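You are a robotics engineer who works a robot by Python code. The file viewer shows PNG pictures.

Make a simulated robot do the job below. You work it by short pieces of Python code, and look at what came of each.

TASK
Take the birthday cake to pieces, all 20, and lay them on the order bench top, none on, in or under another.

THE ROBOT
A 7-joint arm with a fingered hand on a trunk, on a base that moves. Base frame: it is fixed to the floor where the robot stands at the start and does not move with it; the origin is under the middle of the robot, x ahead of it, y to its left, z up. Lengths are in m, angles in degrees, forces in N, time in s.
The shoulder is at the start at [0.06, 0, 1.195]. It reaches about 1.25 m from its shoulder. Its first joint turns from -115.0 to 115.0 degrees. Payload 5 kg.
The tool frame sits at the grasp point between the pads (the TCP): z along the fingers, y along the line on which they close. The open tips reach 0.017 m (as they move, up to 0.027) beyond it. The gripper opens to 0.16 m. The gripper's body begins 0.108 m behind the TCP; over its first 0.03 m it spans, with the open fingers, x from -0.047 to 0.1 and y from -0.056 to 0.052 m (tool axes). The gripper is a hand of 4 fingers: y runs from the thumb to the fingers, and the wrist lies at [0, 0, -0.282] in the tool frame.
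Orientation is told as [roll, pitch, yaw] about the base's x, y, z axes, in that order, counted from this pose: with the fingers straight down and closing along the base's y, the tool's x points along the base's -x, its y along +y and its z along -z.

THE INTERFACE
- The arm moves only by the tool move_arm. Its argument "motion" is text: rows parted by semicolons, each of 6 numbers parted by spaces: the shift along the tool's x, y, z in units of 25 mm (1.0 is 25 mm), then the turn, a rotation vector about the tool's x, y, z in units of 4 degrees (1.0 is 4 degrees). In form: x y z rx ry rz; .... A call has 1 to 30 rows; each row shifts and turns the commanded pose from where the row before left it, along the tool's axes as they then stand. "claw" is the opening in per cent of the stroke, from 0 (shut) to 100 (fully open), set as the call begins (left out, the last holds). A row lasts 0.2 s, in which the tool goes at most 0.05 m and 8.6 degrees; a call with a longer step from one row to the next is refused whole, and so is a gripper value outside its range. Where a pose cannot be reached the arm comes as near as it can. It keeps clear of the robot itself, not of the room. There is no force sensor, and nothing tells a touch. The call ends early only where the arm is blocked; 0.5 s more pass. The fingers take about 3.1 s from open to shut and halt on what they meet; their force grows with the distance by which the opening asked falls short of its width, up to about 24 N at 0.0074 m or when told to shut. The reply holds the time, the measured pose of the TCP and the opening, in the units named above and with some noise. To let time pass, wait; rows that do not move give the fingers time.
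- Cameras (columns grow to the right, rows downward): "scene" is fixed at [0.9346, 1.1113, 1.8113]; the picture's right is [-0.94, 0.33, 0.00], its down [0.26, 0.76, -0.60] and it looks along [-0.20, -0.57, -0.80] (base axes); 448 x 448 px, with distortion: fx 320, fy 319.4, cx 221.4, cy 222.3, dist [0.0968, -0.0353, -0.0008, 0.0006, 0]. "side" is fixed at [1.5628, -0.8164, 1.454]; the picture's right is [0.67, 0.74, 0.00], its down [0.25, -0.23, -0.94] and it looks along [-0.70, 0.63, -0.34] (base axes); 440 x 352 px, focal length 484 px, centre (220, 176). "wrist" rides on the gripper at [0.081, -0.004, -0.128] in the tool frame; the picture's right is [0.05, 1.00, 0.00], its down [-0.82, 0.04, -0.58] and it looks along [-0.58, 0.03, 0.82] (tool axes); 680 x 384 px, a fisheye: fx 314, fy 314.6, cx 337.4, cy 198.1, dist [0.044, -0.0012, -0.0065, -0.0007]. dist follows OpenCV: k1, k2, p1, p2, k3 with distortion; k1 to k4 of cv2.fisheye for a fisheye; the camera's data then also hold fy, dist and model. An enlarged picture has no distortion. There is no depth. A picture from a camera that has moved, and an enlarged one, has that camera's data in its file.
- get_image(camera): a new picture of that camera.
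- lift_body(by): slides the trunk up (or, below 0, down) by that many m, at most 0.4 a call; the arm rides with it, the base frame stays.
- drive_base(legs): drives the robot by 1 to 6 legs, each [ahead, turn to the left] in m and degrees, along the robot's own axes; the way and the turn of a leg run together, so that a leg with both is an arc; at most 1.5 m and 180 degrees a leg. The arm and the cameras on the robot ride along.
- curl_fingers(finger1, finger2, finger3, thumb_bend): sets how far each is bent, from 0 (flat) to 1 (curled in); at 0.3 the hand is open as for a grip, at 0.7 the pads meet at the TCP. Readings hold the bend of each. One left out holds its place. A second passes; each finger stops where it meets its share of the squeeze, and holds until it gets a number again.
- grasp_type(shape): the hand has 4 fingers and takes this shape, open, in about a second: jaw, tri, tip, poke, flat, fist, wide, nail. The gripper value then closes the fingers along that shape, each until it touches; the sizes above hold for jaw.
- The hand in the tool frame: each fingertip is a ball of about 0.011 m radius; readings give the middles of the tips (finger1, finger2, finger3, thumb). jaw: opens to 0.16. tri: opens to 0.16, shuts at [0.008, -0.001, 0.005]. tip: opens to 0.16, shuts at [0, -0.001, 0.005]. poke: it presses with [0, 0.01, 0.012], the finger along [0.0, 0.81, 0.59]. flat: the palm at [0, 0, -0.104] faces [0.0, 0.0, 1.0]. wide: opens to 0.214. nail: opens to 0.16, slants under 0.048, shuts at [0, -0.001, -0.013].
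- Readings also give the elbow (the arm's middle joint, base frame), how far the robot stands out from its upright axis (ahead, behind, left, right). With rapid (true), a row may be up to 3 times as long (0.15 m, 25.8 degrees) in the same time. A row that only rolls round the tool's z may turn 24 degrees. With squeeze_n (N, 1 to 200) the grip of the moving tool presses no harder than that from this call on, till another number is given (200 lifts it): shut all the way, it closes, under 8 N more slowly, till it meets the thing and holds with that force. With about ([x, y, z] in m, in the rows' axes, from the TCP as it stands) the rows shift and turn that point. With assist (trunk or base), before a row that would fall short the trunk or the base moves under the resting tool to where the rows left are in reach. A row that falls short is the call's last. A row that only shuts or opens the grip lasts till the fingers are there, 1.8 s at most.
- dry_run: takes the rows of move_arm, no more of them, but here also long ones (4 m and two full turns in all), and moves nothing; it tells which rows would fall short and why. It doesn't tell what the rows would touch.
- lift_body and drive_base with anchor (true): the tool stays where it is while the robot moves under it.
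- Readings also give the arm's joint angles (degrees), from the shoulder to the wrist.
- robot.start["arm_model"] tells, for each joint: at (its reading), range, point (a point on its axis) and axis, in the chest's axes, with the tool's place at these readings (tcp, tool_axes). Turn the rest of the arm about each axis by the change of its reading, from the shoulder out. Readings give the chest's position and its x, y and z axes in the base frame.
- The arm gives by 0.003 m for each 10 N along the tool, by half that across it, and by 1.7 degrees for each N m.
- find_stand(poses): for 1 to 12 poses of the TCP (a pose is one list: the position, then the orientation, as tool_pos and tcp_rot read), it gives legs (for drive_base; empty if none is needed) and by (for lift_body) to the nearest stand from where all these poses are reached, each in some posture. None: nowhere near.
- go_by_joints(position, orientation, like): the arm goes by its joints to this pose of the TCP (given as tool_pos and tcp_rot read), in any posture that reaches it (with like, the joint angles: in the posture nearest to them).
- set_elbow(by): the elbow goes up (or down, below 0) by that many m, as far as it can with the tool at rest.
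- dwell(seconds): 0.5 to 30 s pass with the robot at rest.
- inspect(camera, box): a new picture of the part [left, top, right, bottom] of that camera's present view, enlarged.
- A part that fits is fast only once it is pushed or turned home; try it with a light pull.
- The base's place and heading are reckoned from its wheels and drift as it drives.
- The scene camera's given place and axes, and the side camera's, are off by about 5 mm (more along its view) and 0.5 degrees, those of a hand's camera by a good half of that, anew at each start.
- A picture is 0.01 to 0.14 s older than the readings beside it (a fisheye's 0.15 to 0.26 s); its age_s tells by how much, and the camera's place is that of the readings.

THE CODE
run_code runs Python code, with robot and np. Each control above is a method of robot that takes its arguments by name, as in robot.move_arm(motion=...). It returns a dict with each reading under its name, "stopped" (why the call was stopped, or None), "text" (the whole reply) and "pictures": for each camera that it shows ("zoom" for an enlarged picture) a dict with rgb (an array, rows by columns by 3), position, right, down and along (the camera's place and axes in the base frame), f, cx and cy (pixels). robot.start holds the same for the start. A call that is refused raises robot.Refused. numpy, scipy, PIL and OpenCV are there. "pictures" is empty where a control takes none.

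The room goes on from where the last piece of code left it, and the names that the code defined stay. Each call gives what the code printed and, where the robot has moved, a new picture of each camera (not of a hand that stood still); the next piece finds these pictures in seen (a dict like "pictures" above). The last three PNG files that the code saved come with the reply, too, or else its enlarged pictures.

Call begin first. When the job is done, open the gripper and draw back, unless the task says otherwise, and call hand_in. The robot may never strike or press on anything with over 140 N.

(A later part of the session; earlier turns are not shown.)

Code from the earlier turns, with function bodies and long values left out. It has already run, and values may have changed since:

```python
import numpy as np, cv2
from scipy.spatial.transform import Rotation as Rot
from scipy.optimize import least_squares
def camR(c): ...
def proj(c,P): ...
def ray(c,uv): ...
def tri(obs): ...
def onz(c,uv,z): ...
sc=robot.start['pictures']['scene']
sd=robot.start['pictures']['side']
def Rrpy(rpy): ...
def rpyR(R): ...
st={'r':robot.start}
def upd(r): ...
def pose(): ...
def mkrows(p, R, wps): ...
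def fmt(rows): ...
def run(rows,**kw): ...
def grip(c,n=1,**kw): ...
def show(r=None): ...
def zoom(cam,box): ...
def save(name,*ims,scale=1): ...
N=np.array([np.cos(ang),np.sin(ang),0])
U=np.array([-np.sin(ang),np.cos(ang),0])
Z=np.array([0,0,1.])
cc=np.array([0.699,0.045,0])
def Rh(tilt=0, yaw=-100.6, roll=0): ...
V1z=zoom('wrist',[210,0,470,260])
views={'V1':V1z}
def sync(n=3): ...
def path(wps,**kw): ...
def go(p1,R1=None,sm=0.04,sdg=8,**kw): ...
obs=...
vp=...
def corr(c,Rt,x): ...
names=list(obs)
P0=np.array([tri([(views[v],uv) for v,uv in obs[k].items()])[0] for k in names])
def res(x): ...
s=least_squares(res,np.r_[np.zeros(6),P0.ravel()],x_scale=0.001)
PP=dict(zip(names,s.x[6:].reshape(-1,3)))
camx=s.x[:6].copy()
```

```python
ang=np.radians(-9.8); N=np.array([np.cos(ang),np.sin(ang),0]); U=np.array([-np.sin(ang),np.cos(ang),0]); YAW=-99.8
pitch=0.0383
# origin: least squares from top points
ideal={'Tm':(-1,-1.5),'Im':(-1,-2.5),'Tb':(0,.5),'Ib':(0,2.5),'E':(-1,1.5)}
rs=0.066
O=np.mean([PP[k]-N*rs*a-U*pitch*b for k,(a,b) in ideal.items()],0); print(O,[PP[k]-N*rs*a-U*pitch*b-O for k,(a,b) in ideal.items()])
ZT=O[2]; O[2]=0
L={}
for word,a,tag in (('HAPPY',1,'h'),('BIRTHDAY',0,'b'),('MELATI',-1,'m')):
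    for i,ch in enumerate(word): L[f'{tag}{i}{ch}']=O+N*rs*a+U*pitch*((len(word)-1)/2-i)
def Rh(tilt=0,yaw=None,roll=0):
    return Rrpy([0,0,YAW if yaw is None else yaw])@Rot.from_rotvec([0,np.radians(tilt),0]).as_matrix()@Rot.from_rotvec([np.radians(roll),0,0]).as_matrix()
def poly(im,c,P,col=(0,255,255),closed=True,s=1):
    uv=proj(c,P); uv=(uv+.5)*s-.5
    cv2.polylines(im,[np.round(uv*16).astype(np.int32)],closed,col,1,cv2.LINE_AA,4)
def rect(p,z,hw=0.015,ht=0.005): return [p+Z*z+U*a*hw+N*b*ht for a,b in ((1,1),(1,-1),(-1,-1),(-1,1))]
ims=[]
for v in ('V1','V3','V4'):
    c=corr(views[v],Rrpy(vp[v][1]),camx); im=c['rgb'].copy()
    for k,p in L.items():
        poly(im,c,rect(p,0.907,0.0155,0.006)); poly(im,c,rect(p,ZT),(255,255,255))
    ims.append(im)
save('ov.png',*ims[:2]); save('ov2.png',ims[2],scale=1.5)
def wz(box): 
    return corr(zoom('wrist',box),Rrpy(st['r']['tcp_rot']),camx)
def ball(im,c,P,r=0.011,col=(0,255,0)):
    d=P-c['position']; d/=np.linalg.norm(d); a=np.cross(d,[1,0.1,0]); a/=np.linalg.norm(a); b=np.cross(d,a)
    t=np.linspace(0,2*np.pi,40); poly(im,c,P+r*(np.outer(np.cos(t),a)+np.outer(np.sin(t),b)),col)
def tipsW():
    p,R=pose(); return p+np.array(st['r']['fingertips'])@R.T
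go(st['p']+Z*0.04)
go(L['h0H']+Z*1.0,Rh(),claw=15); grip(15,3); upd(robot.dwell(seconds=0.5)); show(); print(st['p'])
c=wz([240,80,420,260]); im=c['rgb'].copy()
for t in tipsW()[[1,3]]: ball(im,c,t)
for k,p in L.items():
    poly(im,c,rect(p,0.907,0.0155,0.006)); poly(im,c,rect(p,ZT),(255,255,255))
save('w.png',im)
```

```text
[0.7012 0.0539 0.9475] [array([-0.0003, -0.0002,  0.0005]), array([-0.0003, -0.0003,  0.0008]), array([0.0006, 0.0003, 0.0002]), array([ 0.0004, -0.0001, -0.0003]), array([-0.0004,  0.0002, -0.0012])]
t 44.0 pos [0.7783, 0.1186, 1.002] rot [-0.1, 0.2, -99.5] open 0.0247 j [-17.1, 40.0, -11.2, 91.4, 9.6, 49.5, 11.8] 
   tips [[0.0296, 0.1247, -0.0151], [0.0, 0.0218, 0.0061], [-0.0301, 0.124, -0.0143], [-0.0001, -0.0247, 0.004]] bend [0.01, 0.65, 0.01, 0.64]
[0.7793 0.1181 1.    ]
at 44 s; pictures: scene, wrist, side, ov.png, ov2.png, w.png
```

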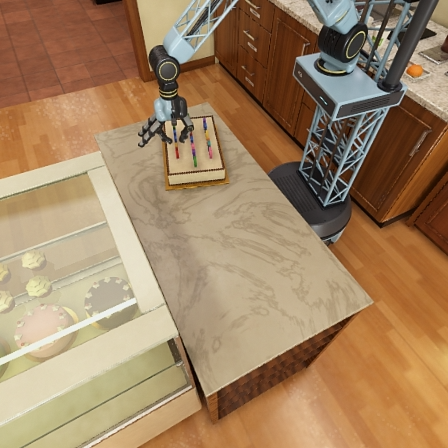

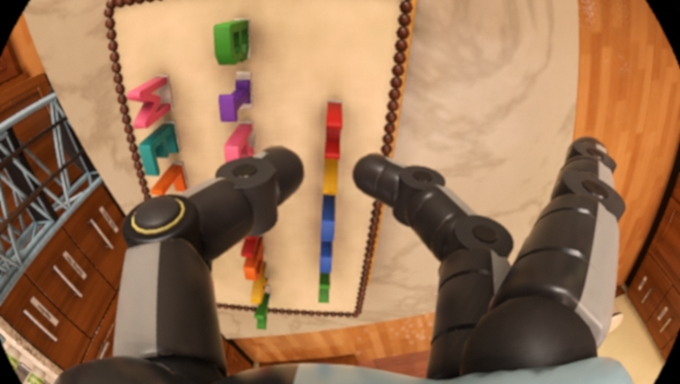

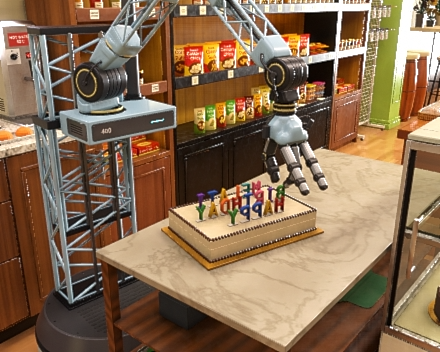

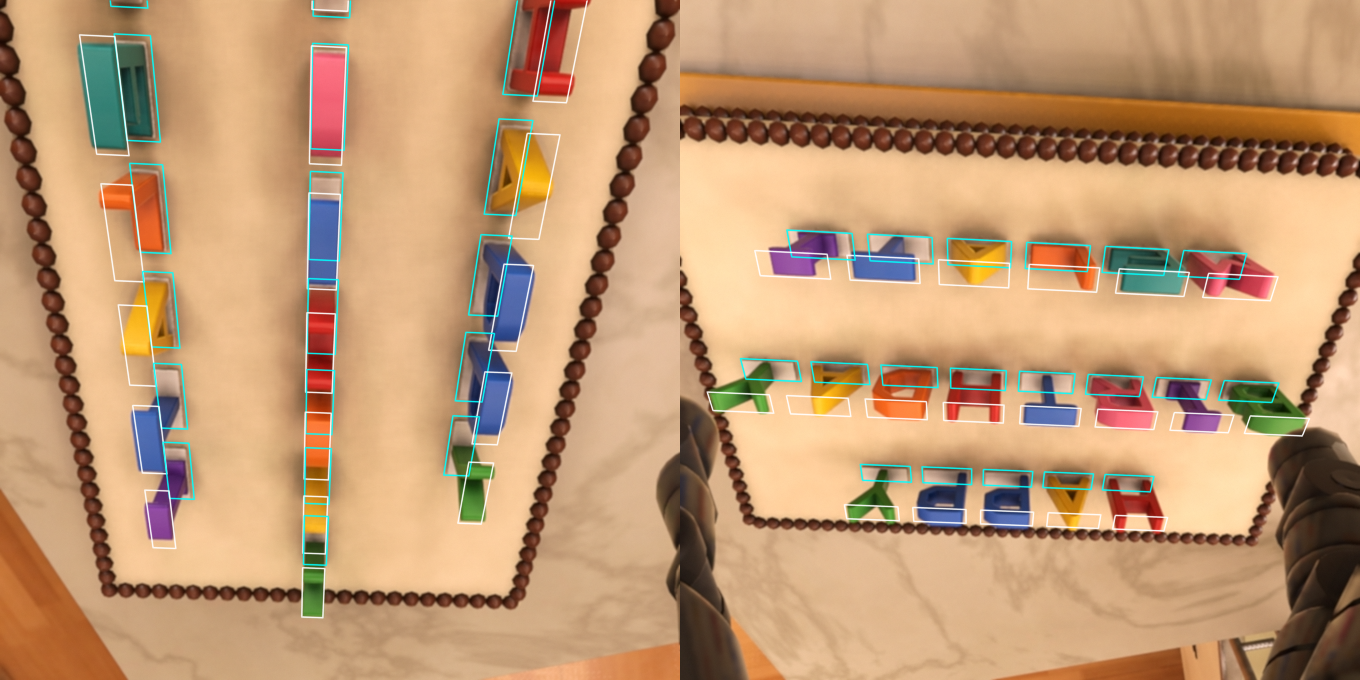

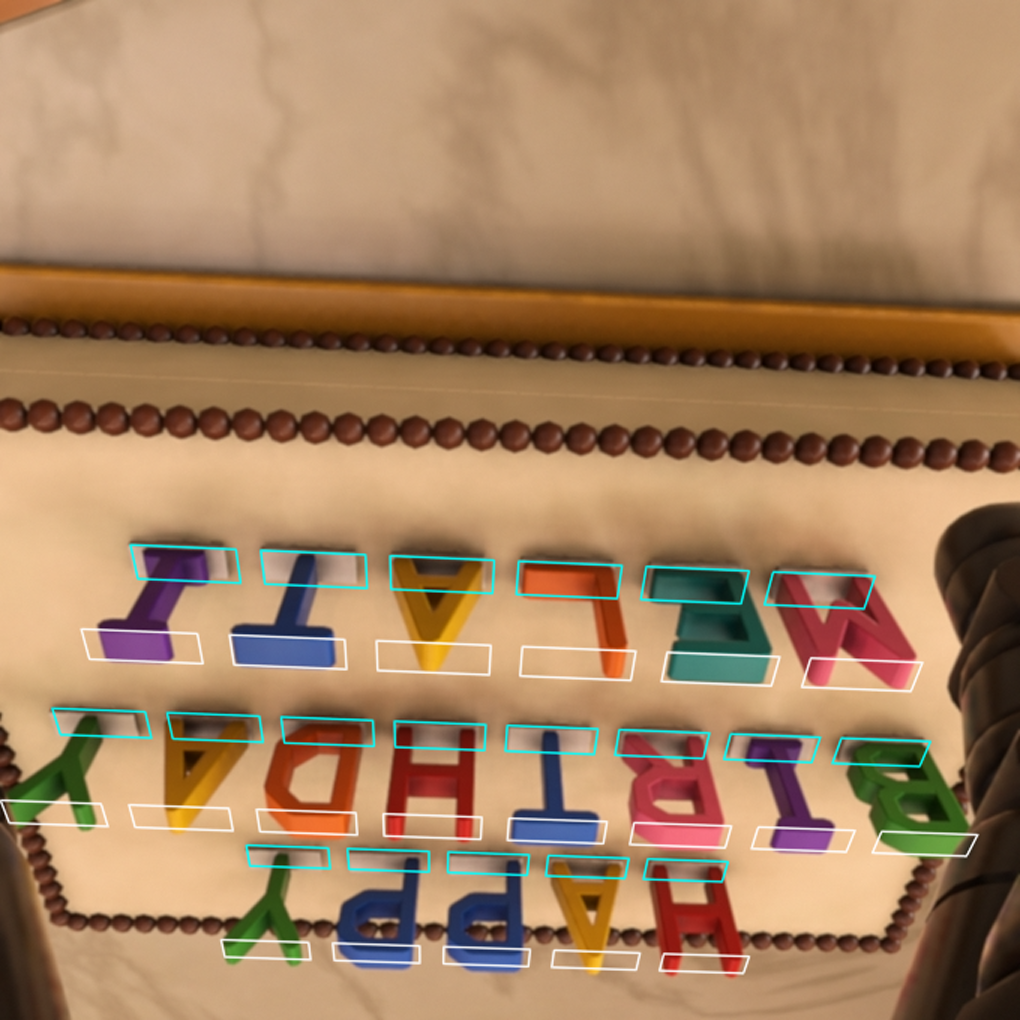

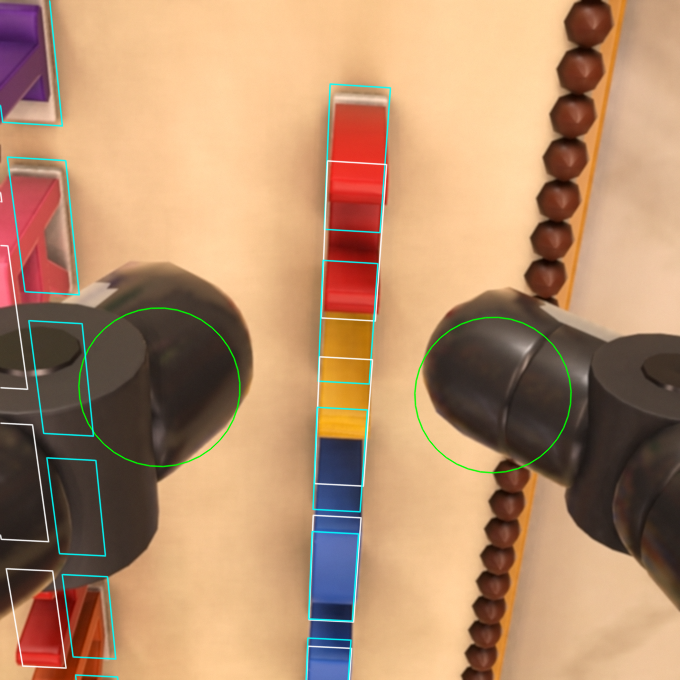

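```python
go(st['p']+Z*0.05,claw=100)
cal=[]
tgt=np.array([0.60,0.45,0.85])
for (tilt,yaw,roll,dist) in [(0,YAW,0,0.30),(35,YAW,0,0.33),(-15,YAW,0,0.36),(20,YAW,25,0.33),(20,YAW,-25,0.33),(10,-20,0,0.30),(10,-160,0,0.30)]:
    R=Rh(tilt,yaw,roll)
    d=np.array([-0.40,0,0.917]); camp=tgt-R@d*dist
    p=camp-R@np.array([0.081,-0.004,-0.128])
    print(p, R[:,2])
    go(p,R); upd(robot.dwell(seconds=0.8)); 
    c=zoom('wrist',[220,20,460,260]); cal.append((c,pose()))
save('cal.png',*[cv2.resize(c['rgb'],(340,340)) for c,_ in cal[:4]])
```

```text
[0.6106 0.4878 0.9971] [ 0.  0. -1.]
[0.594  0.3918 1.0223] [ 0.0976  0.5652 -0.8192]
[0.6232 0.5608 1.0289] [-0.0441 -0.255  -0.9659]
[0.6753 0.4313 1.0146] [-0.3637  0.3774 -0.8517]
[0.5297 0.4553 1.0177] [ 0.4692  0.2335 -0.8517]
[0.5893 0.4582 1.0016] [-0.1632  0.0594 -0.9848]
[0.6135 0.4506 1.0016] [ 0.1632  0.0594 -0.9848]
at 68 s; pictures: scene, wrist, side, cal.png
```

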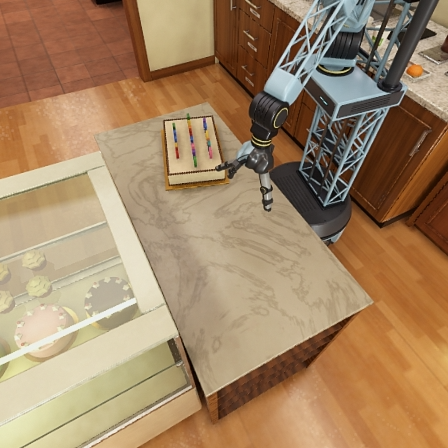

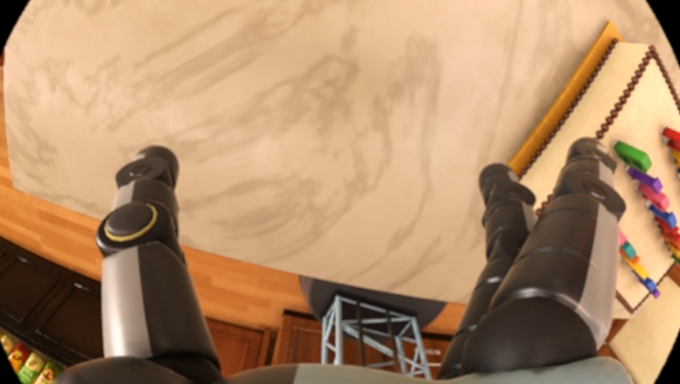

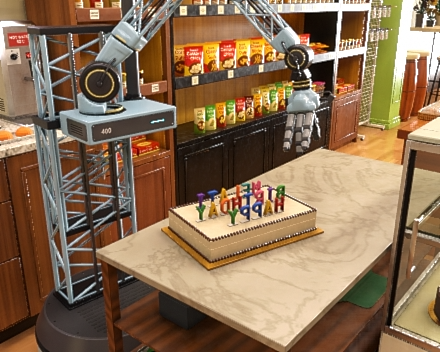

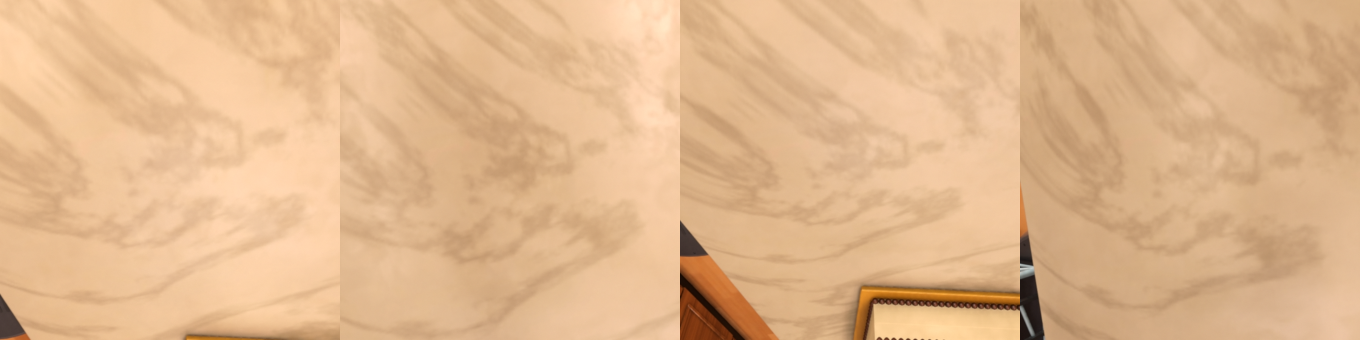

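```python
def ortho(c,x0,x1,y0,y1,z,res=0.0005):
    xs=np.arange(x0,x1,res); ys=np.arange(y0,y1,res); X,Y=np.meshgrid(xs,ys)
    uv=proj(c,np.c_[X.ravel(),Y.ravel(),np.full(X.size,z)]).astype(np.float32)
    mx=uv[:,0].reshape(X.shape); my=uv[:,1].reshape(X.shape)
    im=cv2.remap(c['rgb'],mx,my,cv2.INTER_LINEAR); ok=(mx>1)&(my>1)&(mx<c['rgb'].shape[1]-2)&(my<c['rgb'].shape[0]-2)
    return im,ok
x0,x1,y0,y1=0.48,0.74,0.30,0.58; zz=0.845
cs=[corr(c,R,camx) for c,(p,R) in cal]
os_=[ortho(c,x0,x1,y0,y1,zz) for c in cs]
def hp(im):
    g=im[...,2].astype(np.float32); return cv2.GaussianBlur(g,(0,0),1.5)-cv2.GaussianBlur(g,(0,0),12)
gs=[hp(o[0]) for o in os_]
tracks=[]
h=35; sr=25
for i in range(70,gs[0].shape[0]-70,45):
  for j in range(70,gs[0].shape[1]-70,45):
    if not os_[0][1][i-h-15:i+h+15,j-h-15:j+h+15].all(): continue
    T=gs[0][i-h:i+h+1,j-h:j+h+1]; tr={0:proj(cs[0],[x0+j*.0005,y0+i*.0005,zz])[0]}
    for k in range(1,len(gs)):
        if not os_[k][1][i-h-sr:i+h+sr+1,j-h-sr:j+h+sr+1].all(): continue
        m=cv2.matchTemplate(gs[k][i-h-sr:i+h+sr+1,j-h-sr:j+h+sr+1],T,cv2.TM_CCOEFF_NORMED)
        _,mv,_,ml=cv2.minMaxLoc(m)
        if mv>0.85: tr[k]=proj(cs[k],[x0+(j+ml[0]-sr)*.0005,y0+(i+ml[1]-sr)*.0005,zz])[0]
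    if len(tr)>2: tracks.append(((x0+j*.0005,y0+i*.0005),tr))
print(len(tracks),[sum(k in t for _,t in tracks) for k in range(7)])
nv=len(cal)+4; vn=list(views)
def res2(x):
    out=[]; pe=x[7:7+6*nv].reshape(nv,6); q=x[7+6*nv:]
    C=[corr(c,R,x[:6]+pe[i]) for i,(c,(p,R)) in enumerate(cal)]
    for t,(xy,tr) in enumerate(tracks):
        P=[q[2*t],q[2*t+1],x[6]]
        for k,uv in tr.items(): out+=list((proj(C[k],P)[0]-uv)/1.5)
    q=q[2*len(tracks):]
    C={v:corr(views[v],Rrpy(vp[v][1]),x[:6]+pe[len(cal)+i]) for i,v in enumerate(vn)}
    for i,k in enumerate(names):
        for v,uv in obs[k].items(): out+=list((proj(C[v],q[3*i:3*i+3])[0]-uv)/1.5)
    return np.r_[out,x[:3]/0.004,x[3:6]/np.radians(0.4),(pe[:,:3]/0.0005).ravel(),(pe[:,3:]/np.radians(0.1)).ravel()]
xi=np.r_[camx,zz,np.zeros(6*nv),np.array([t[0] for t in tracks]).ravel(),np.array([PP[k] for k in names]).ravel()]
s=least_squares(res2,xi,x_scale=0.001,loss='soft_l1',max_nfev=15)
print(s.x[:3],np.degrees(s.x[3:6]),'bench',s.x[6],np.sqrt(np.mean(s.fun**2)))
cov=np.linalg.inv(s.jac.T@s.jac); print(np.sqrt(np.diag(cov))[:7])
PP2=dict(zip(names,s.x[-3*len(names):].reshape(-1,3)))
for k in names: print(k,PP2[k],PP2[k]-PP[k])
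```

```text
70 [70, 28, 61, 60, 52, 44, 48]
[-0.0007  0.0023  0.0027] [-0.0084  0.0433 -0.4575] bench 0.8401986704753734 0.6947854459001606
[0.0013 0.0009 0.0029 0.0022 0.0023 0.0045 0.0011]
c-+ [ 0.7798 -0.1346  0.9034] [ 0.0001  0.0007 -0.0023]
c++ [0.8366 0.2015 0.907 ] [-0.0016 -0.002   0.0003]
Tm [0.6268 0.0082 0.947 ] [ 0.0008 -0.0002 -0.001 ]
Im [ 0.6206 -0.0295  0.9465] [ 0.001   0.     -0.0018]
Tb [0.7049 0.0722 0.9472] [-0.0002 -0.0009 -0.0005]
Ib [0.7173 0.1466 0.9472] [-0.0006 -0.0016 -0.    ]
E [0.6461 0.1206 0.9458] [ 0.0005 -0.0014 -0.0006]
TmP [0.6234 0.0222 0.9051] [ 0.0011 -0.0003 -0.0018]
TbP [0.7016 0.0857 0.9062] [ 0.0004 -0.0008 -0.0009]
YhP [ 0.7502 -0.0187  0.9066] [ 0.0001 -0.0001 -0.0016]
BP [0.7206 0.1985 0.9071] [-0.0004 -0.0022  0.0003]
at 68 s; pictures: none, as the robot has not moved
```

```python
camx2=s.x[:6].copy()
go([0.60,0.48,0.96],Rh(),claw=15); go([0.60,0.48,0.878]); upd(robot.dwell(seconds=1)); show()
base=np.array(st['r']['fingertips']); e0=st['r']['tool_pos'][2]-st['p'][2]
for z in np.arange(0.874,0.8495,-0.0015):
    r=go([0.60,0.48,z]); t=np.array(r['fingertips']); e=r['tool_pos'][2]-z
    print(round(z,4),r['tool_pos'],r['tcp_rot'],round(e,4),t[1],t[3],tipsW()[[1,3],2]-0.011)
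    if (base[1,2]-t[1,2]>0.002) or abs(base[1,1]-t[1,1])>0.003 or (base[3,2]-t[3,2]>0.002): break
c=wz([240,80,420,260]); b=zoom('side',[255,135,325,200]); save('w.png',c,b)
```

```text
t 72.1 pos [0.5992, 0.4777, 0.8796] rot [0.0, -0.1, -99.7] open 0.025 j [-45.3, 48.1, -5.3, 93.8, 6.6, 38.4, 46.3] 
   tips [[0.0299, 0.1254, -0.0159], [0.0003, 0.0225, 0.0056], [-0.0302, 0.1252, -0.0149], [0.0005, -0.0246, 0.0043]] bend [0.01, 0.64, 0.01, 0.63]
0.874 [0.5985, 0.4766, 0.8768] [0.0, -0.1, -99.7] 0.0028 [0.0003 0.0225 0.0056] [ 0.0005 -0.0246  0.0043] [0.8602 0.8615]
0.8725 [0.597, 0.479, 0.8731] [0.0, -0.1, -99.7] 0.0006 [0.0003 0.0225 0.0056] [ 0.0005 -0.0246  0.0043] [0.8565 0.8578]
0.871 [0.5986, 0.4781, 0.8722] [0.0, -0.1, -99.7] 0.0012 [0.0003 0.0225 0.0056] [ 0.0005 -0.0246  0.0043] [0.8556 0.8569]
0.8695 [0.5973, 0.4783, 0.8716] [0.0, 0.0, -99.7] 0.0021 [0.0003 0.0225 0.0056] [ 0.0005 -0.0246  0.0043] [0.855  0.8563]
0.868 [0.5974, 0.4793, 0.8701] [0.0, -0.1, -99.7] 0.0021 [0.0003 0.0225 0.0056] [ 0.0005 -0.0246  0.0043] [0.8535 0.8548]
0.8665 [0.5978, 0.4784, 0.8686] [0.0, -0.1, -99.7] 0.0021 [0.0003 0.0225 0.0056] [ 0.0005 -0.0246  0.0043] [0.852  0.8533]
0.865 [0.5984, 0.4792, 0.8671] [0.0, -0.1, -99.7] 0.0021 [0.0003 0.0225 0.0056] [ 0.0005 -0.0246  0.0043] [0.8505 0.8518]
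0.8635 [0.5979, 0.4785, 0.865] [0.0, -0.1, -99.7] 0.0015 [0.0003 0.0225 0.0056] [ 0.0005 -0.0246  0.0043] [0.8484 0.8497]
0.862 [0.5981, 0.4788, 0.8631] [0.0, -0.1, -99.7] 0.0011 [0.0003 0.0225 0.0056] [ 0.0005 -0.0246  0.0043] [0.8465 0.8478]
0.8605 [0.5993, 0.4787, 0.8618] [0.0, -0.1, -99.7] 0.0013 [0.0003 0.0225 0.0056] [ 0.0005 -0.0246  0.0043] [0.8452 0.8465]
0.859 [0.5966, 0.4793, 0.861] [0.0, -0.1, -99.7] 0.002 [0.0003 0.0225 0.0056] [ 0.0005 -0.0246  0.0043] [0.8444 0.8457]
0.8575 [0.5989, 0.4783, 0.8595] [0.0, -0.1, -99.7] 0.002 [0.0003 0.0225 0.0056] [ 0.0005 -0.0246  0.0043] [0.8429 0.8442]
0.856 [0.5993, 0.4784, 0.8578] [0.0, -0.1, -99.7] 0.0018 [0.0003 0.0225 0.0056] [ 0.0005 -0.0246  0.0043] [0.8412 0.8425]
0.8545 [0.5986, 0.4781, 0.8583] [0.0, -0.1, -99.7] 0.0038 [0.0003 0.0225 0.0056] [ 0.0005 -0.0246  0.0043] [0.8417 0.843 ]
0.853 [0.5984, 0.4782, 0.8584] [-0.3, 0.2, -99.6] 0.0054 [0.0003 0.0225 0.0056] [ 0.     -0.0246  0.0044] [0.8417 0.8431]
DEVIATION [-0.0017 -0.0018  0.0068] 0.54788156152698 time: 79.7
tool_pos: [0.5983, 0.4782, 0.8583]
tcp_rot: [-0.5, 0.2, -99.7]
opening: 0.0246
shape: tip
bend: [0.01, 0.64, 0.01, 0.64]
fingertips: [[0.0299, 0.1254, -0.0159], [0.0005, 0.0222, 0.0064], [-0.0302, 0.1252, -0.0149], [0.0, -0.0246, 0.0044]]
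joint angles: [-44.9, 50.1, -4.8, 93.1, 6.9, 37.4, 45.9]
elbow: [0.3542, 0.2858, 1.4816]
joints allow a turn about the tool's z of: [160.0, -270.0]
trunk travel left (down, up): [-0.55, 0.44]
robot x, y, heading: [-0.0026, 0.0001, -0.2]
stands out: [0.743, 0.31, 0.585, 0.35]
chest position: [-0.0008, -0.0007, 1.194]
chest axes: [[1.0, 0.0001, 0.0005], [-0.0001, 1.0, 0.0002], [-0.0005, -0.0002, 1.0]]
0.8515 [0.5983, 0.4782, 0.8583] [-0.5, 0.2, -99.7] 0.0068 [0.0005 0.0222 0.0064] [ 0.     -0.0246  0.0044] [0.8407 0.8431]
DEVIATION [-0.0012 -0.0019  0.0085] 0.4584096564296047 time: 80.1
tool_pos: [0.5988, 0.4781, 0.8585]
tcp_rot: [-0.4, 0.2, -99.7]
opening: 0.023
shape: tip
bend: [0.01, 0.64, 0.01, 0.64]
fingertips: [[0.0299, 0.1254, -0.0159], [-0.0001, 0.0221, 0.0055], [-0.0302, 0.1252, -0.0149], [-0.0004, -0.0259, 0.0035]]
joint angles: [-44.9, 50.1, -4.9, 93.1, 6.9, 37.3, 45.9]
elbow: [0.3542, 0.2858, 1.4816]
joints allow a turn about the tool's z of: [160.0, -270.0]
trunk travel left (down, up): [-0.55, 0.44]
robot x, y, heading: [-0.0026, 0.0001, -0.2]
stands out: [0.743, 0.31, 0.585, 0.35]
chest position: [-0.0018, 0.0007, 1.1947]
chest axes: [[1.0, 0.0, 0.0007], [0.0, 1.0, 0.0004], [-0.0007, -0.0004, 1.0]]
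0.85 [0.5988, 0.4781, 0.8585] [-0.4, 0.2, -99.7] 0.0085 [-0.0001  0.0221  0.0055] [-0.0004 -0.0259  0.0035] [0.8418 0.8442]
at 80 s; pictures: scene, wrist, side, w.png
```

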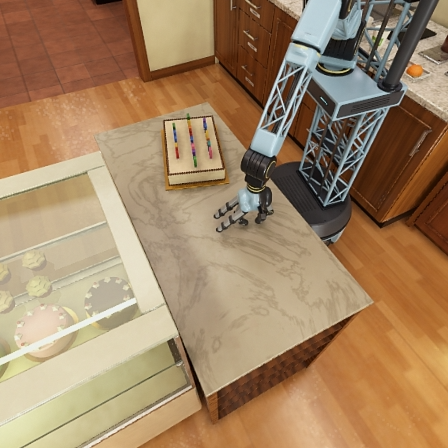

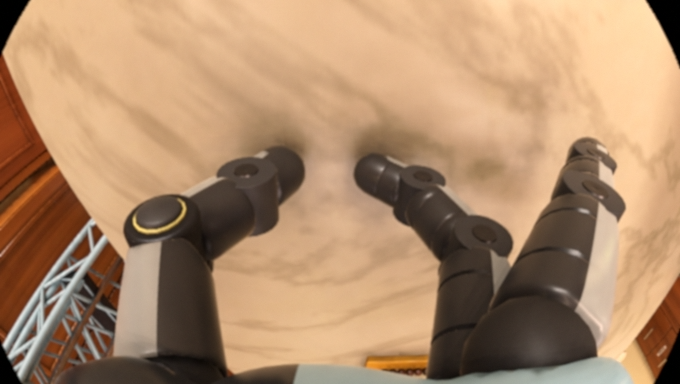

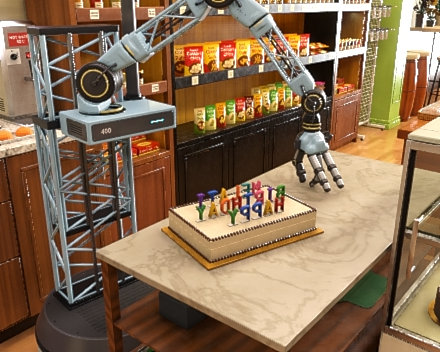

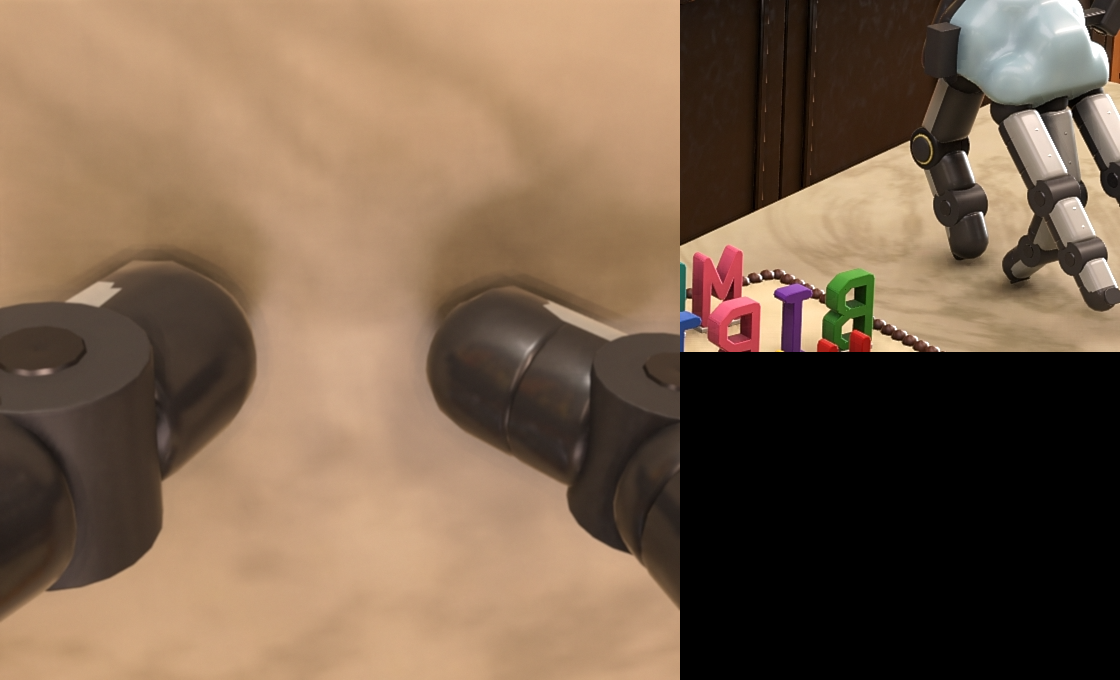

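```python
ZB=0.841; ZT=0.947
camx=camx2.copy()
O=np.mean([PP2[k]-N*rs*a-U*pitch*b for k,(a,b) in ideal.items()],0); print(O,[PP2[k]-N*rs*a-U*pitch*b-O for k,(a,b) in ideal.items()]); O[2]=0
pitch=0.0380
for word,a,tag in (('HAPPY',1,'h'),('BIRTHDAY',0,'b'),('MELATI',-1,'m')):
    for i,ch in enumerate(word): L[f'{tag}{i}{ch}']=O+N*rs*a+U*pitch*((len(word)-1)/2-i)
go([0.60,0.48,0.87],sm=0.01); go([0.60,0.46,1.01])
def meas(n=2):
    # readings are redrawn after each small move
    ps=[];Rs=[]
    for i in range(n):
        r=run([np.zeros(6)]); ps.append(r['tool_pos']); Rs.append(Rrpy(r['tcp_rot']))
    return np.mean(ps,0),Rot.from_matrix(np.array(Rs)).mean().as_matrix(),np.array(ps)
g=L['h0H']-U*0.002+N*0.001
go(g+Z*1.01); go(g+Z*0.975)
p,R,ps=meas(4); print(ps,p-st['p'],rpyR(R))
```

```text
[0.7015 0.0531 0.9468] [array([0.0001, 0.0004, 0.0002]), array([ 0.0004,  0.0005, -0.0002]), array([0.0001, 0.0002, 0.0005]), array([-0.0005, -0.0009,  0.0005]), array([-0.0002, -0.0003, -0.001 ])]
[[0.7768 0.1155 0.9768]
 [0.7769 0.1155 0.9766]
 [0.7769 0.1155 0.9766]
 [0.7769 0.1155 0.9766]] [-0.0033  0.0009  0.0017] [ -0.    0.1 -99.7]
at 86 s; pictures: scene, wrist, side
```

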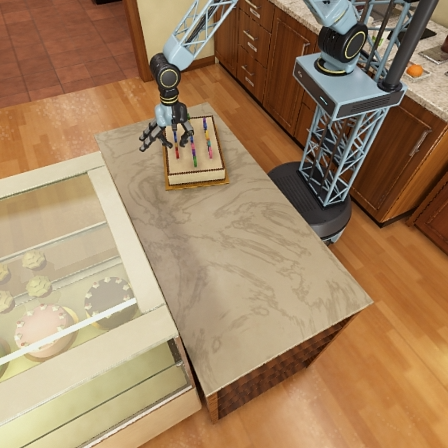

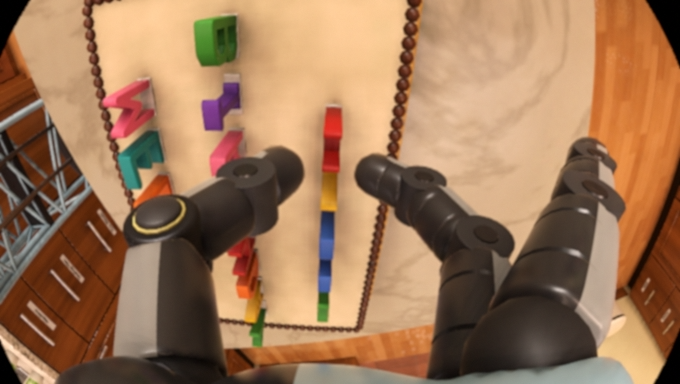

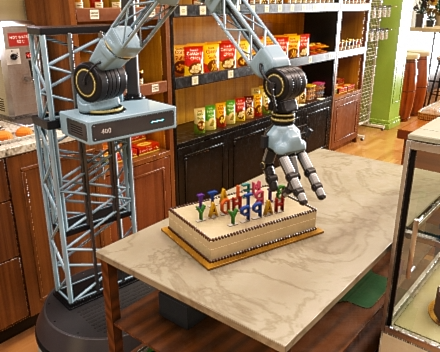

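```python
go(g+Z*0.9305,sm=0.012); upd(robot.dwell(seconds=0.5)); show(); print(st['p'])
def look(name='w.png',box=[260,100,400,240],extra=True):
    c=wz(box); im=c['rgb'].copy()
    p=np.array(st['r']['tool_pos'])
    ims=[im]
    for cam,base in (('side',sd),('scene',sc)):
        uv=proj(base,p-Z*0.012)[0]; hw=36 if cam=='side' else 30
        z=zoom(cam,[uv[0]-hw,uv[1]-hw,uv[0]+hw,uv[1]+hw]); ims.append(z['rgb'])
    right=np.vstack([cv2.resize(ims[1],(440,352)),cv2.resize(ims[2],(440,440))[56:384]])
    save(name,im,right); return c
c=look()
print(proj(c,[L['h0H']+Z*0.927+N*0.005,L['h0H']+Z*0.927-N*0.005]),proj(c,tipsW()[[1,3]]))
```

```text
t 88.2 pos [0.7774, 0.1136, 0.9303] rot [0.0, 0.1, -99.7] open 0.0244 j [-13.8, 44.8, -7.0, 92.4, 7.3, 43.3, 13.2] 
   tips [[0.0299, 0.1254, -0.0159], [-0.0006, 0.0227, 0.0068], [-0.0302, 0.1252, -0.0149], [-0.0004, -0.0259, 0.0035]] bend [0.01, 0.64, 0.01, 0.64]
[0.7802 0.1146 0.9305]
[[393.5719 386.6101]
 [296.0466 381.4557]] [[542.2319 409.5593]
 [ 78.1039 401.2697]]
at 88 s; pictures: scene, wrist, side, w.png
```

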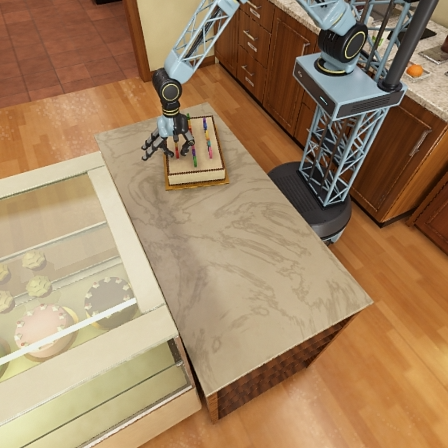

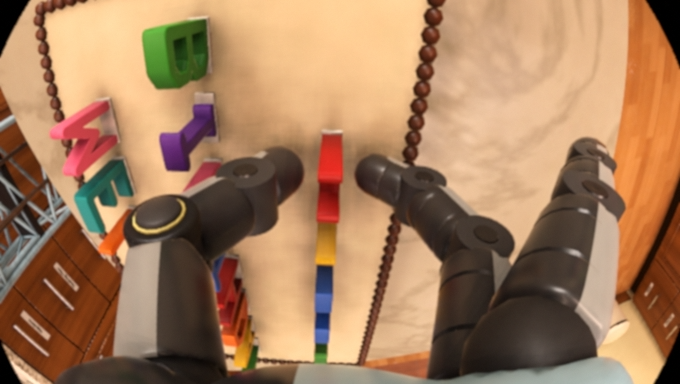

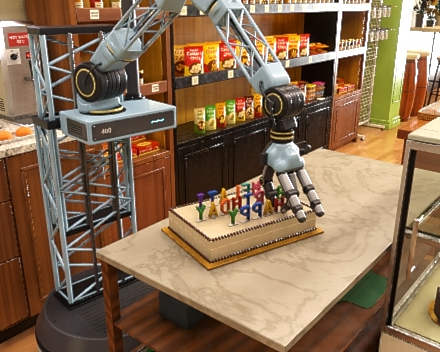

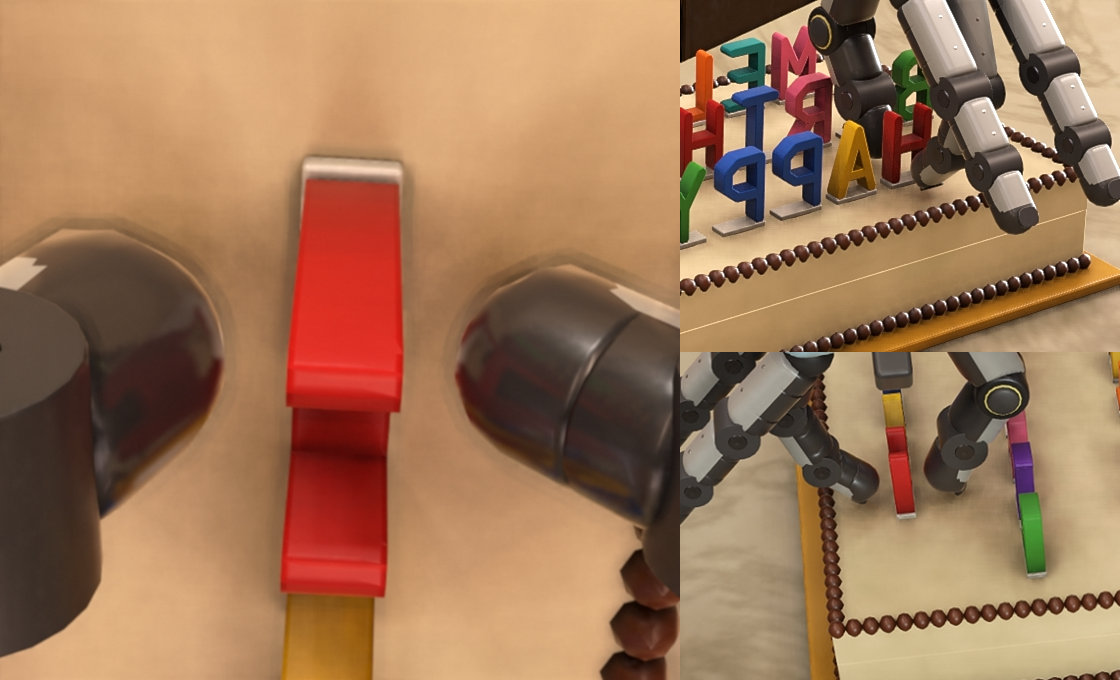

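```python
go(g+Z*0.9325,sm=0.012)
r=grip(0,4,squeeze_n=12); show()
c1=look('w1.png')
r=go(g+Z*0.9425,sm=0.003); show()
c2=look('w2.png')
```

```text
t 91.0 pos [0.7782, 0.1121, 0.9332] rot [0.0, 0.0, -99.7] open 0.0058 j [-13.8, 44.7, -7.0, 92.3, 7.3, 43.5, 13.2] 
   tips [[0.0293, 0.0983, 0.0046], [-0.0006, 0.0143, 0.0056], [-0.0302, 0.1012, 0.0021], [0.0012, -0.0133, 0.0032]] bend [0.21, 0.69, 0.21, 0.69]
t 92.1 pos [0.7784, 0.1132, 0.9441] rot [0.0, 0.1, -99.7] open 0.0055 j [-13.9, 43.9, -7.1, 92.2, 7.2, 44.4, 13.3] 
   tips [[0.0303, 0.1032, 0.0021], [-0.0006, 0.0143, 0.0056], [-0.0301, 0.0945, 0.0035], [0.0012, -0.0133, 0.0032]] bend [0.18, 0.69, 0.28, 0.69]
at 92 s; pictures: scene, wrist, side, w1.png, w2.png
```

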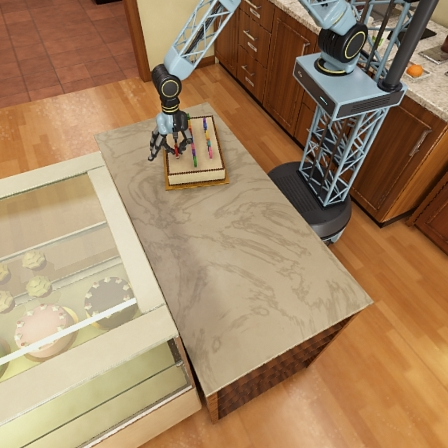

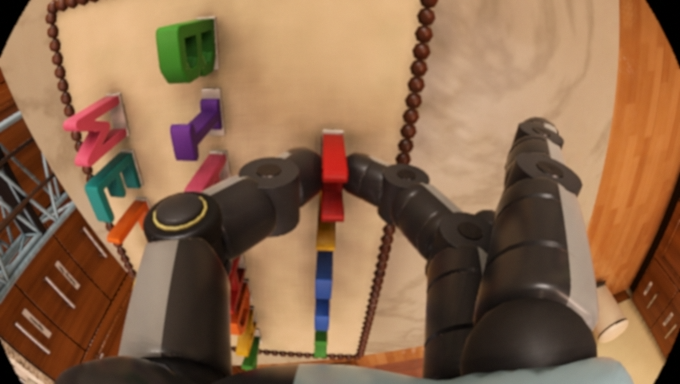

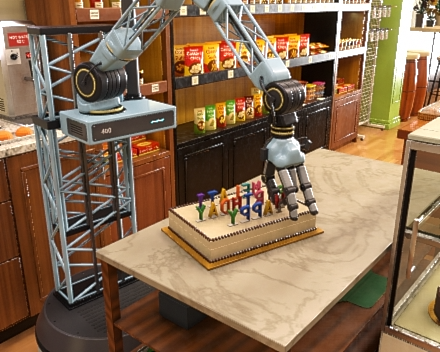

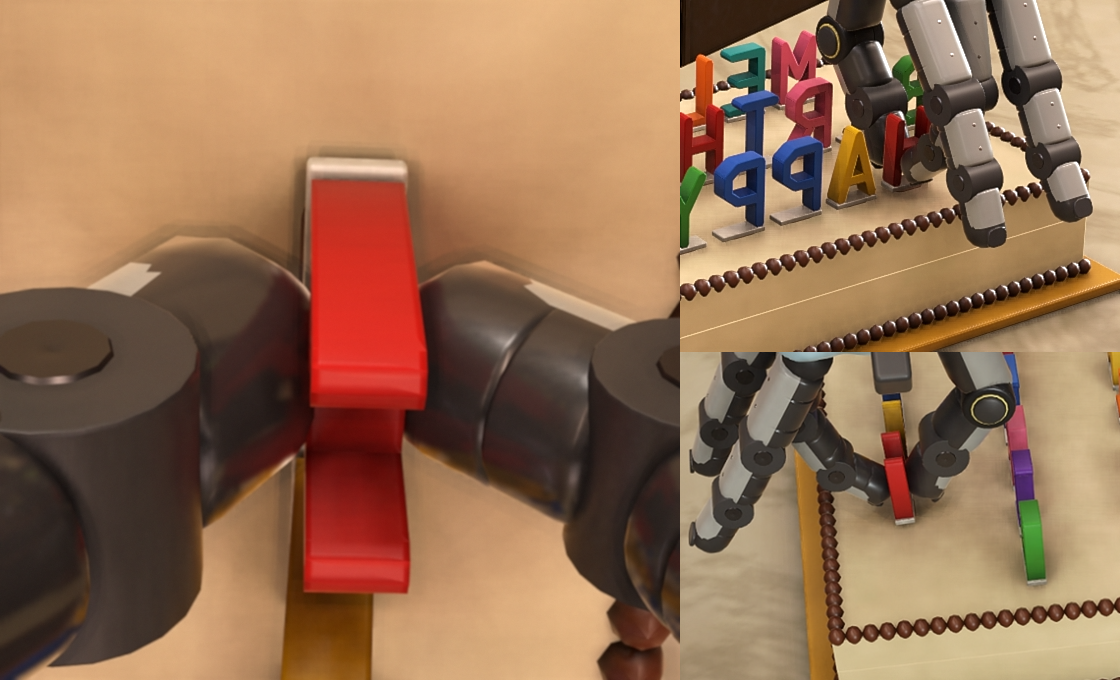

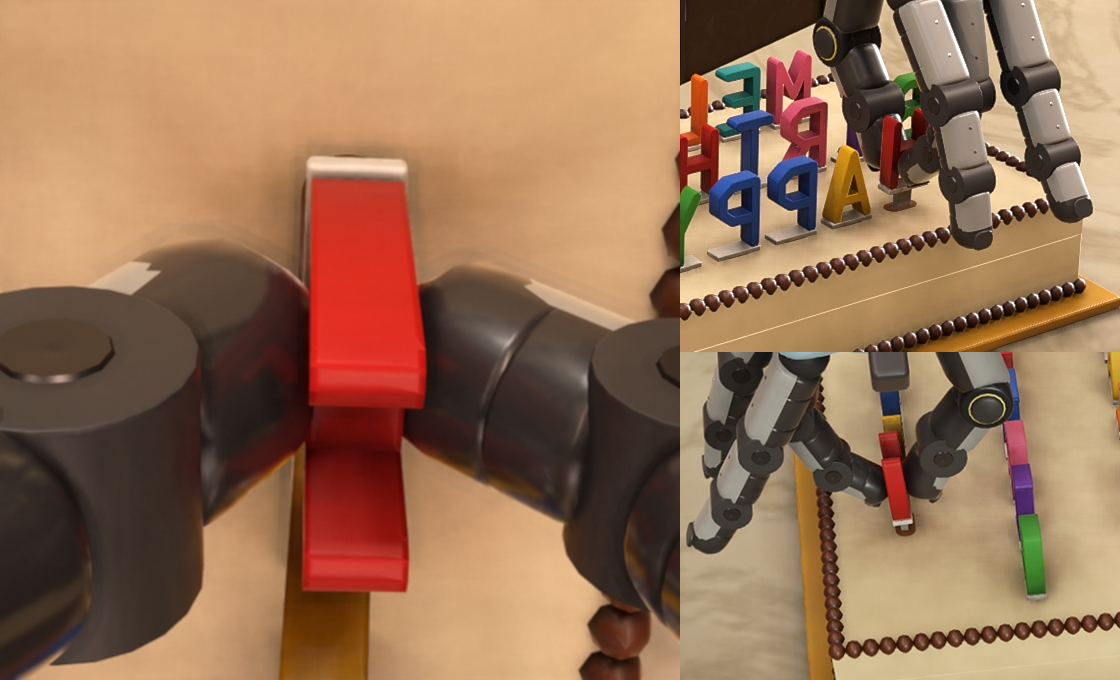

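```python
r=go(g+Z*0.9675,sm=0.005); show()
c2=look('w1.png')
r=go(g+Z*1.02,sm=0.015); show()
r=go([0.66,0.40,1.0],Rh(yaw=-135)); upd(robot.dwell(seconds=0.5)); show()
p=np.array(st['r']['tool_pos']); uv=proj(sd,p-Z*0.012)[0]; zs=zoom('side',[uv[0]-36,uv[1]-30,uv[0]+36,uv[1]+30])
uv=proj(sc,p-Z*0.012)[0]; zc=zoom('scene',[uv[0]-36,uv[1]-36,uv[0]+36,uv[1]+36])
save('w2.png',zs,zc,scale=1.5)
```

```text
t 93.6 pos [0.7799, 0.1127, 0.9683] rot [0.0, 0.1, -99.7] open 0.0053 j [-14.0, 42.1, -7.3, 92.0, 6.9, 46.5, 13.5] 
   tips [[0.0303, 0.1032, 0.0021], [-0.0006, 0.0143, 0.0056], [-0.0301, 0.0945, 0.0035], [0.0012, -0.0133, 0.0032]] bend [0.18, 0.69, 0.28, 0.7]
t 94.9 pos [0.7802, 0.1132, 1.021] rot [0.0, 0.1, -99.7] open 0.0053 j [-14.3, 38.6, -7.7, 90.8, 6.3, 51.2, 14.0] 
   tips [[0.0303, 0.1032, 0.0021], [-0.0006, 0.0143, 0.0056], [-0.0301, 0.0945, 0.0035], [0.0012, -0.0133, 0.0032]] bend [0.18, 0.69, 0.28, 0.7]
t 97.5 pos [0.6604, 0.3977, 1.0014] rot [-0.2, -0.1, -134.7] open 0.0052 j [-44.3, 39.7, -15.5, 92.8, 13.3, 49.4, 68.1] 
   tips [[0.0303, 0.1032, 0.0021], [-0.0006, 0.0143, 0.0056], [-0.0301, 0.0945, 0.0035], [0.0012, -0.0133, 0.0032]] bend [0.18, 0.69, 0.27, 0.7]
at 97 s; pictures: scene, wrist, side, w1.png, w2.png
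```

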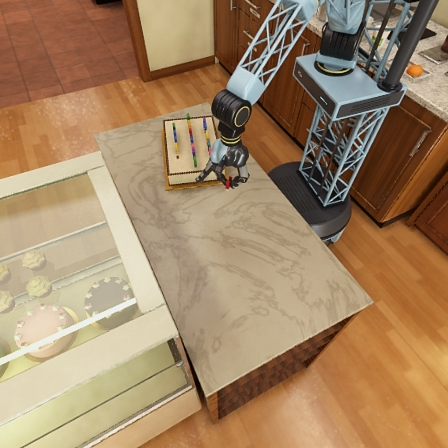

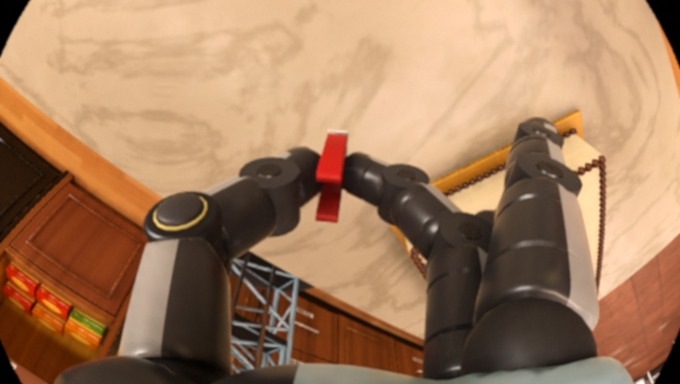

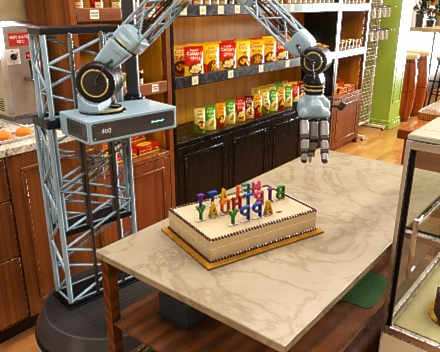

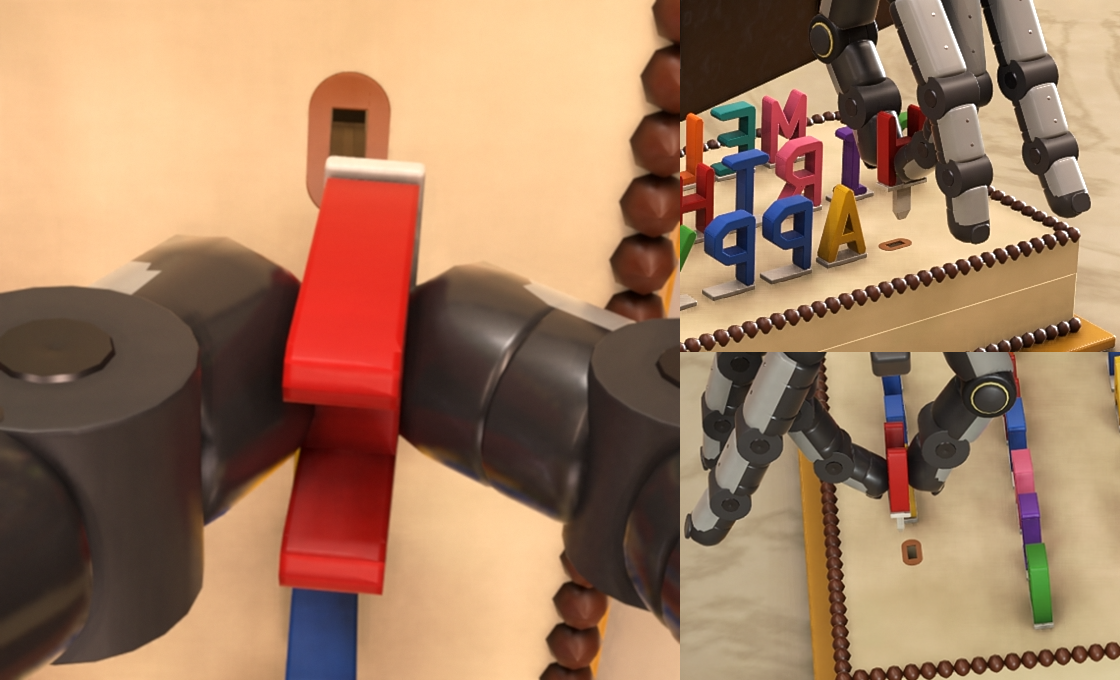

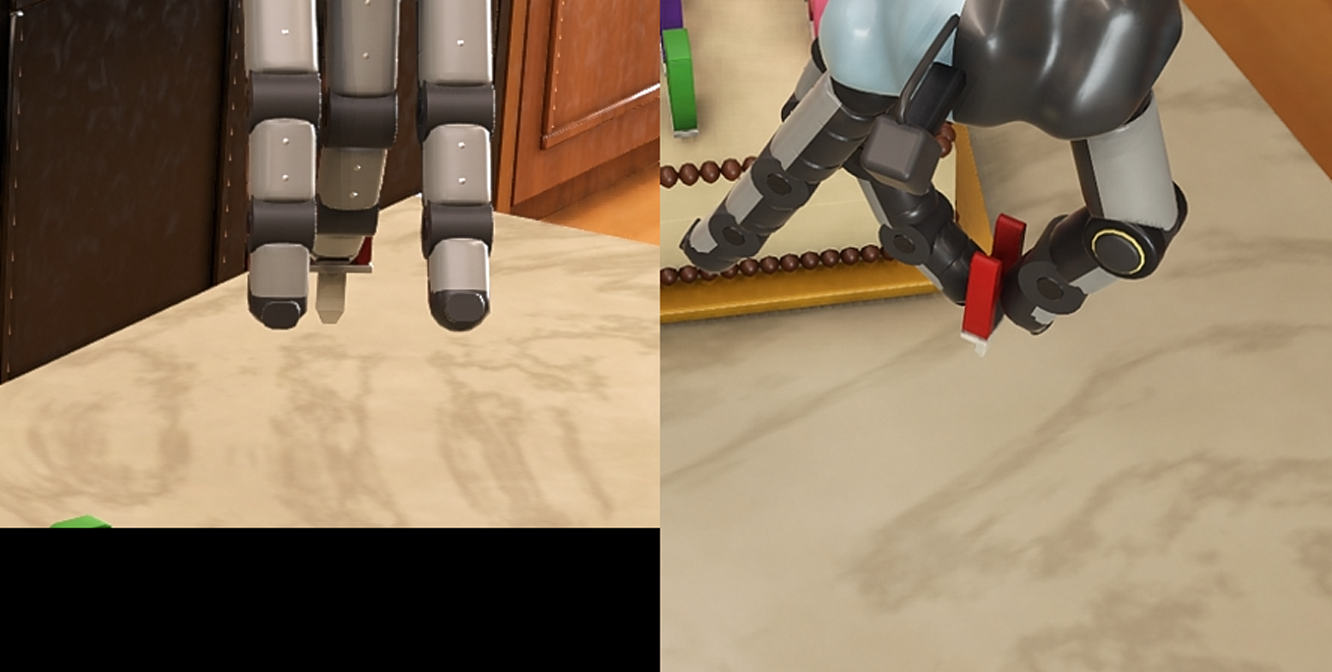

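```python
B0=np.array([0.522,-0.306,0]); ba=np.radians(8.0); bn=np.array([np.cos(ba),np.sin(ba),0]); bu=np.array([-np.sin(ba),np.cos(ba),0]); PY=-82.0
slots=[]
for n_ in (0.075,0.155,0.235,0.315):
    for u_ in (0.99,0.90,0.81,0.72,0.63):
        if n_>0.3 and u_>0.95: continue
        slots.append(B0+bn*n_+bu*u_)
im=cv2.resize(seen['scene']['rgb'],None,fx=2,fy=2,interpolation=cv2.INTER_CUBIC)
for s_ in slots: poly(im,sc,[s_+Z*ZB+bu*a+bn*b for a,b in ((.04,.014),(.04,-.014),(-.022,-.014),(-.022,.014))],(0,0,255),s=2)
save('plan.png',im)
for i in (0,4,10,15,18):
    rows=mkrows(st['p'],st['R'],[(slots[i]+bu*0.02+Z*0.93,Rh(30,PY),1,100),(slots[i]+Z*0.859,Rh(0,PY),1,100)])
    print(i,slots[i],robot.dry_run(motion=fmt(rows))['text'])
def laypath(slot,ell,zend=0.859,t0=30):
    # pinch point path; the spike tip stays at S
    zb=0.8395  # bench in commanded coordinates
    S=slot+bu*(ell-0.003)
    wps=[]
    def pt(al):
        a=np.radians(al)
        if al<=56: return S-bu*ell*np.sin(a)+Z*(zb+ell*np.cos(a)+0.002*np.sin(a))
        a0=np.radians(56); Cn=S-bu*(0.019*np.sin(a0)+0.014*np.cos(a0)); e=ell-0.019
        return Cn+bu*(-e*np.sin(a)+0.014*np.cos(a))+Z*(zb+e*np.cos(a)+0.014*np.sin(a))
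    als=np.linspace(t0,90,9)
    for al in als:
        t=t0*max(0,1-(al-t0)/(82.5-t0)); R=Rh(t,PY)
        p=pt(al)-R@np.array([0,0,0.005])
        wps.append([p,R,0.02,8])
    wps[-1][0][2]=zend
    return wps
wps=laypath(slots[0],0.0435)
for w in wps: print(w[0],rpyR(w[1]))
```

```text
0 [0.4585 0.6848 0.    ] every row is in reach
fingertips at the last pose, as now bent (base frame): [[0.553, 0.727, 0.859], [0.469, 0.685, 0.856], [0.552, 0.667, 0.857], [0.442, 0.681, 0.858]]
4 [0.5086 0.3283 0.    ] every row is in reach
fingertips at the last pose, as now bent (base frame): [[0.604, 0.371, 0.859], [0.52, 0.329, 0.855], [0.604, 0.31, 0.857], [0.493, 0.325, 0.857]]
10 [0.6169 0.7071 0.    ] every row is in reach
fingertips at the last pose, as now bent (base frame): [[0.711, 0.75, 0.859], [0.627, 0.708, 0.855], [0.711, 0.689, 0.857], [0.601, 0.704, 0.857]]
15 [0.7087 0.6291 0.    ] every row is in reach
fingertips at the last pose, as now bent (base frame): [[0.803, 0.672, 0.859], [0.719, 0.63, 0.855], [0.803, 0.611, 0.857], [0.693, 0.626, 0.857]]
18 [0.7463 0.3617 0.    ] every row is in reach
fingertips at the last pose, as now bent (base frame): [[0.842, 0.405, 0.858], [0.758, 0.363, 0.854], [0.841, 0.344, 0.856], [0.731, 0.359, 0.857]]
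[0.4562 0.7009 0.8825] [  0.  30. -82.]
[0.4568 0.6965 0.8797] [  0.      25.7143 -82.    ]
[0.4574 0.6926 0.8763] [  0.      21.4286 -82.    ]
[0.4579 0.6893 0.8723] [  0.      17.1429 -82.    ]
[0.4583 0.6864 0.8687] [ -0.      12.8571 -82.    ]
[0.4586 0.6837 0.8668] [  0.       8.5714 -82.    ]
[0.459  0.6813 0.8644] [  0.       4.2857 -82.    ]
[0.4593 0.6793 0.8616] [  0.   0. -82.]
[0.4595 0.6773 0.859 ] [  0.   0. -82.]
at 97 s; pictures: scene, wrist, side, plan.png
```

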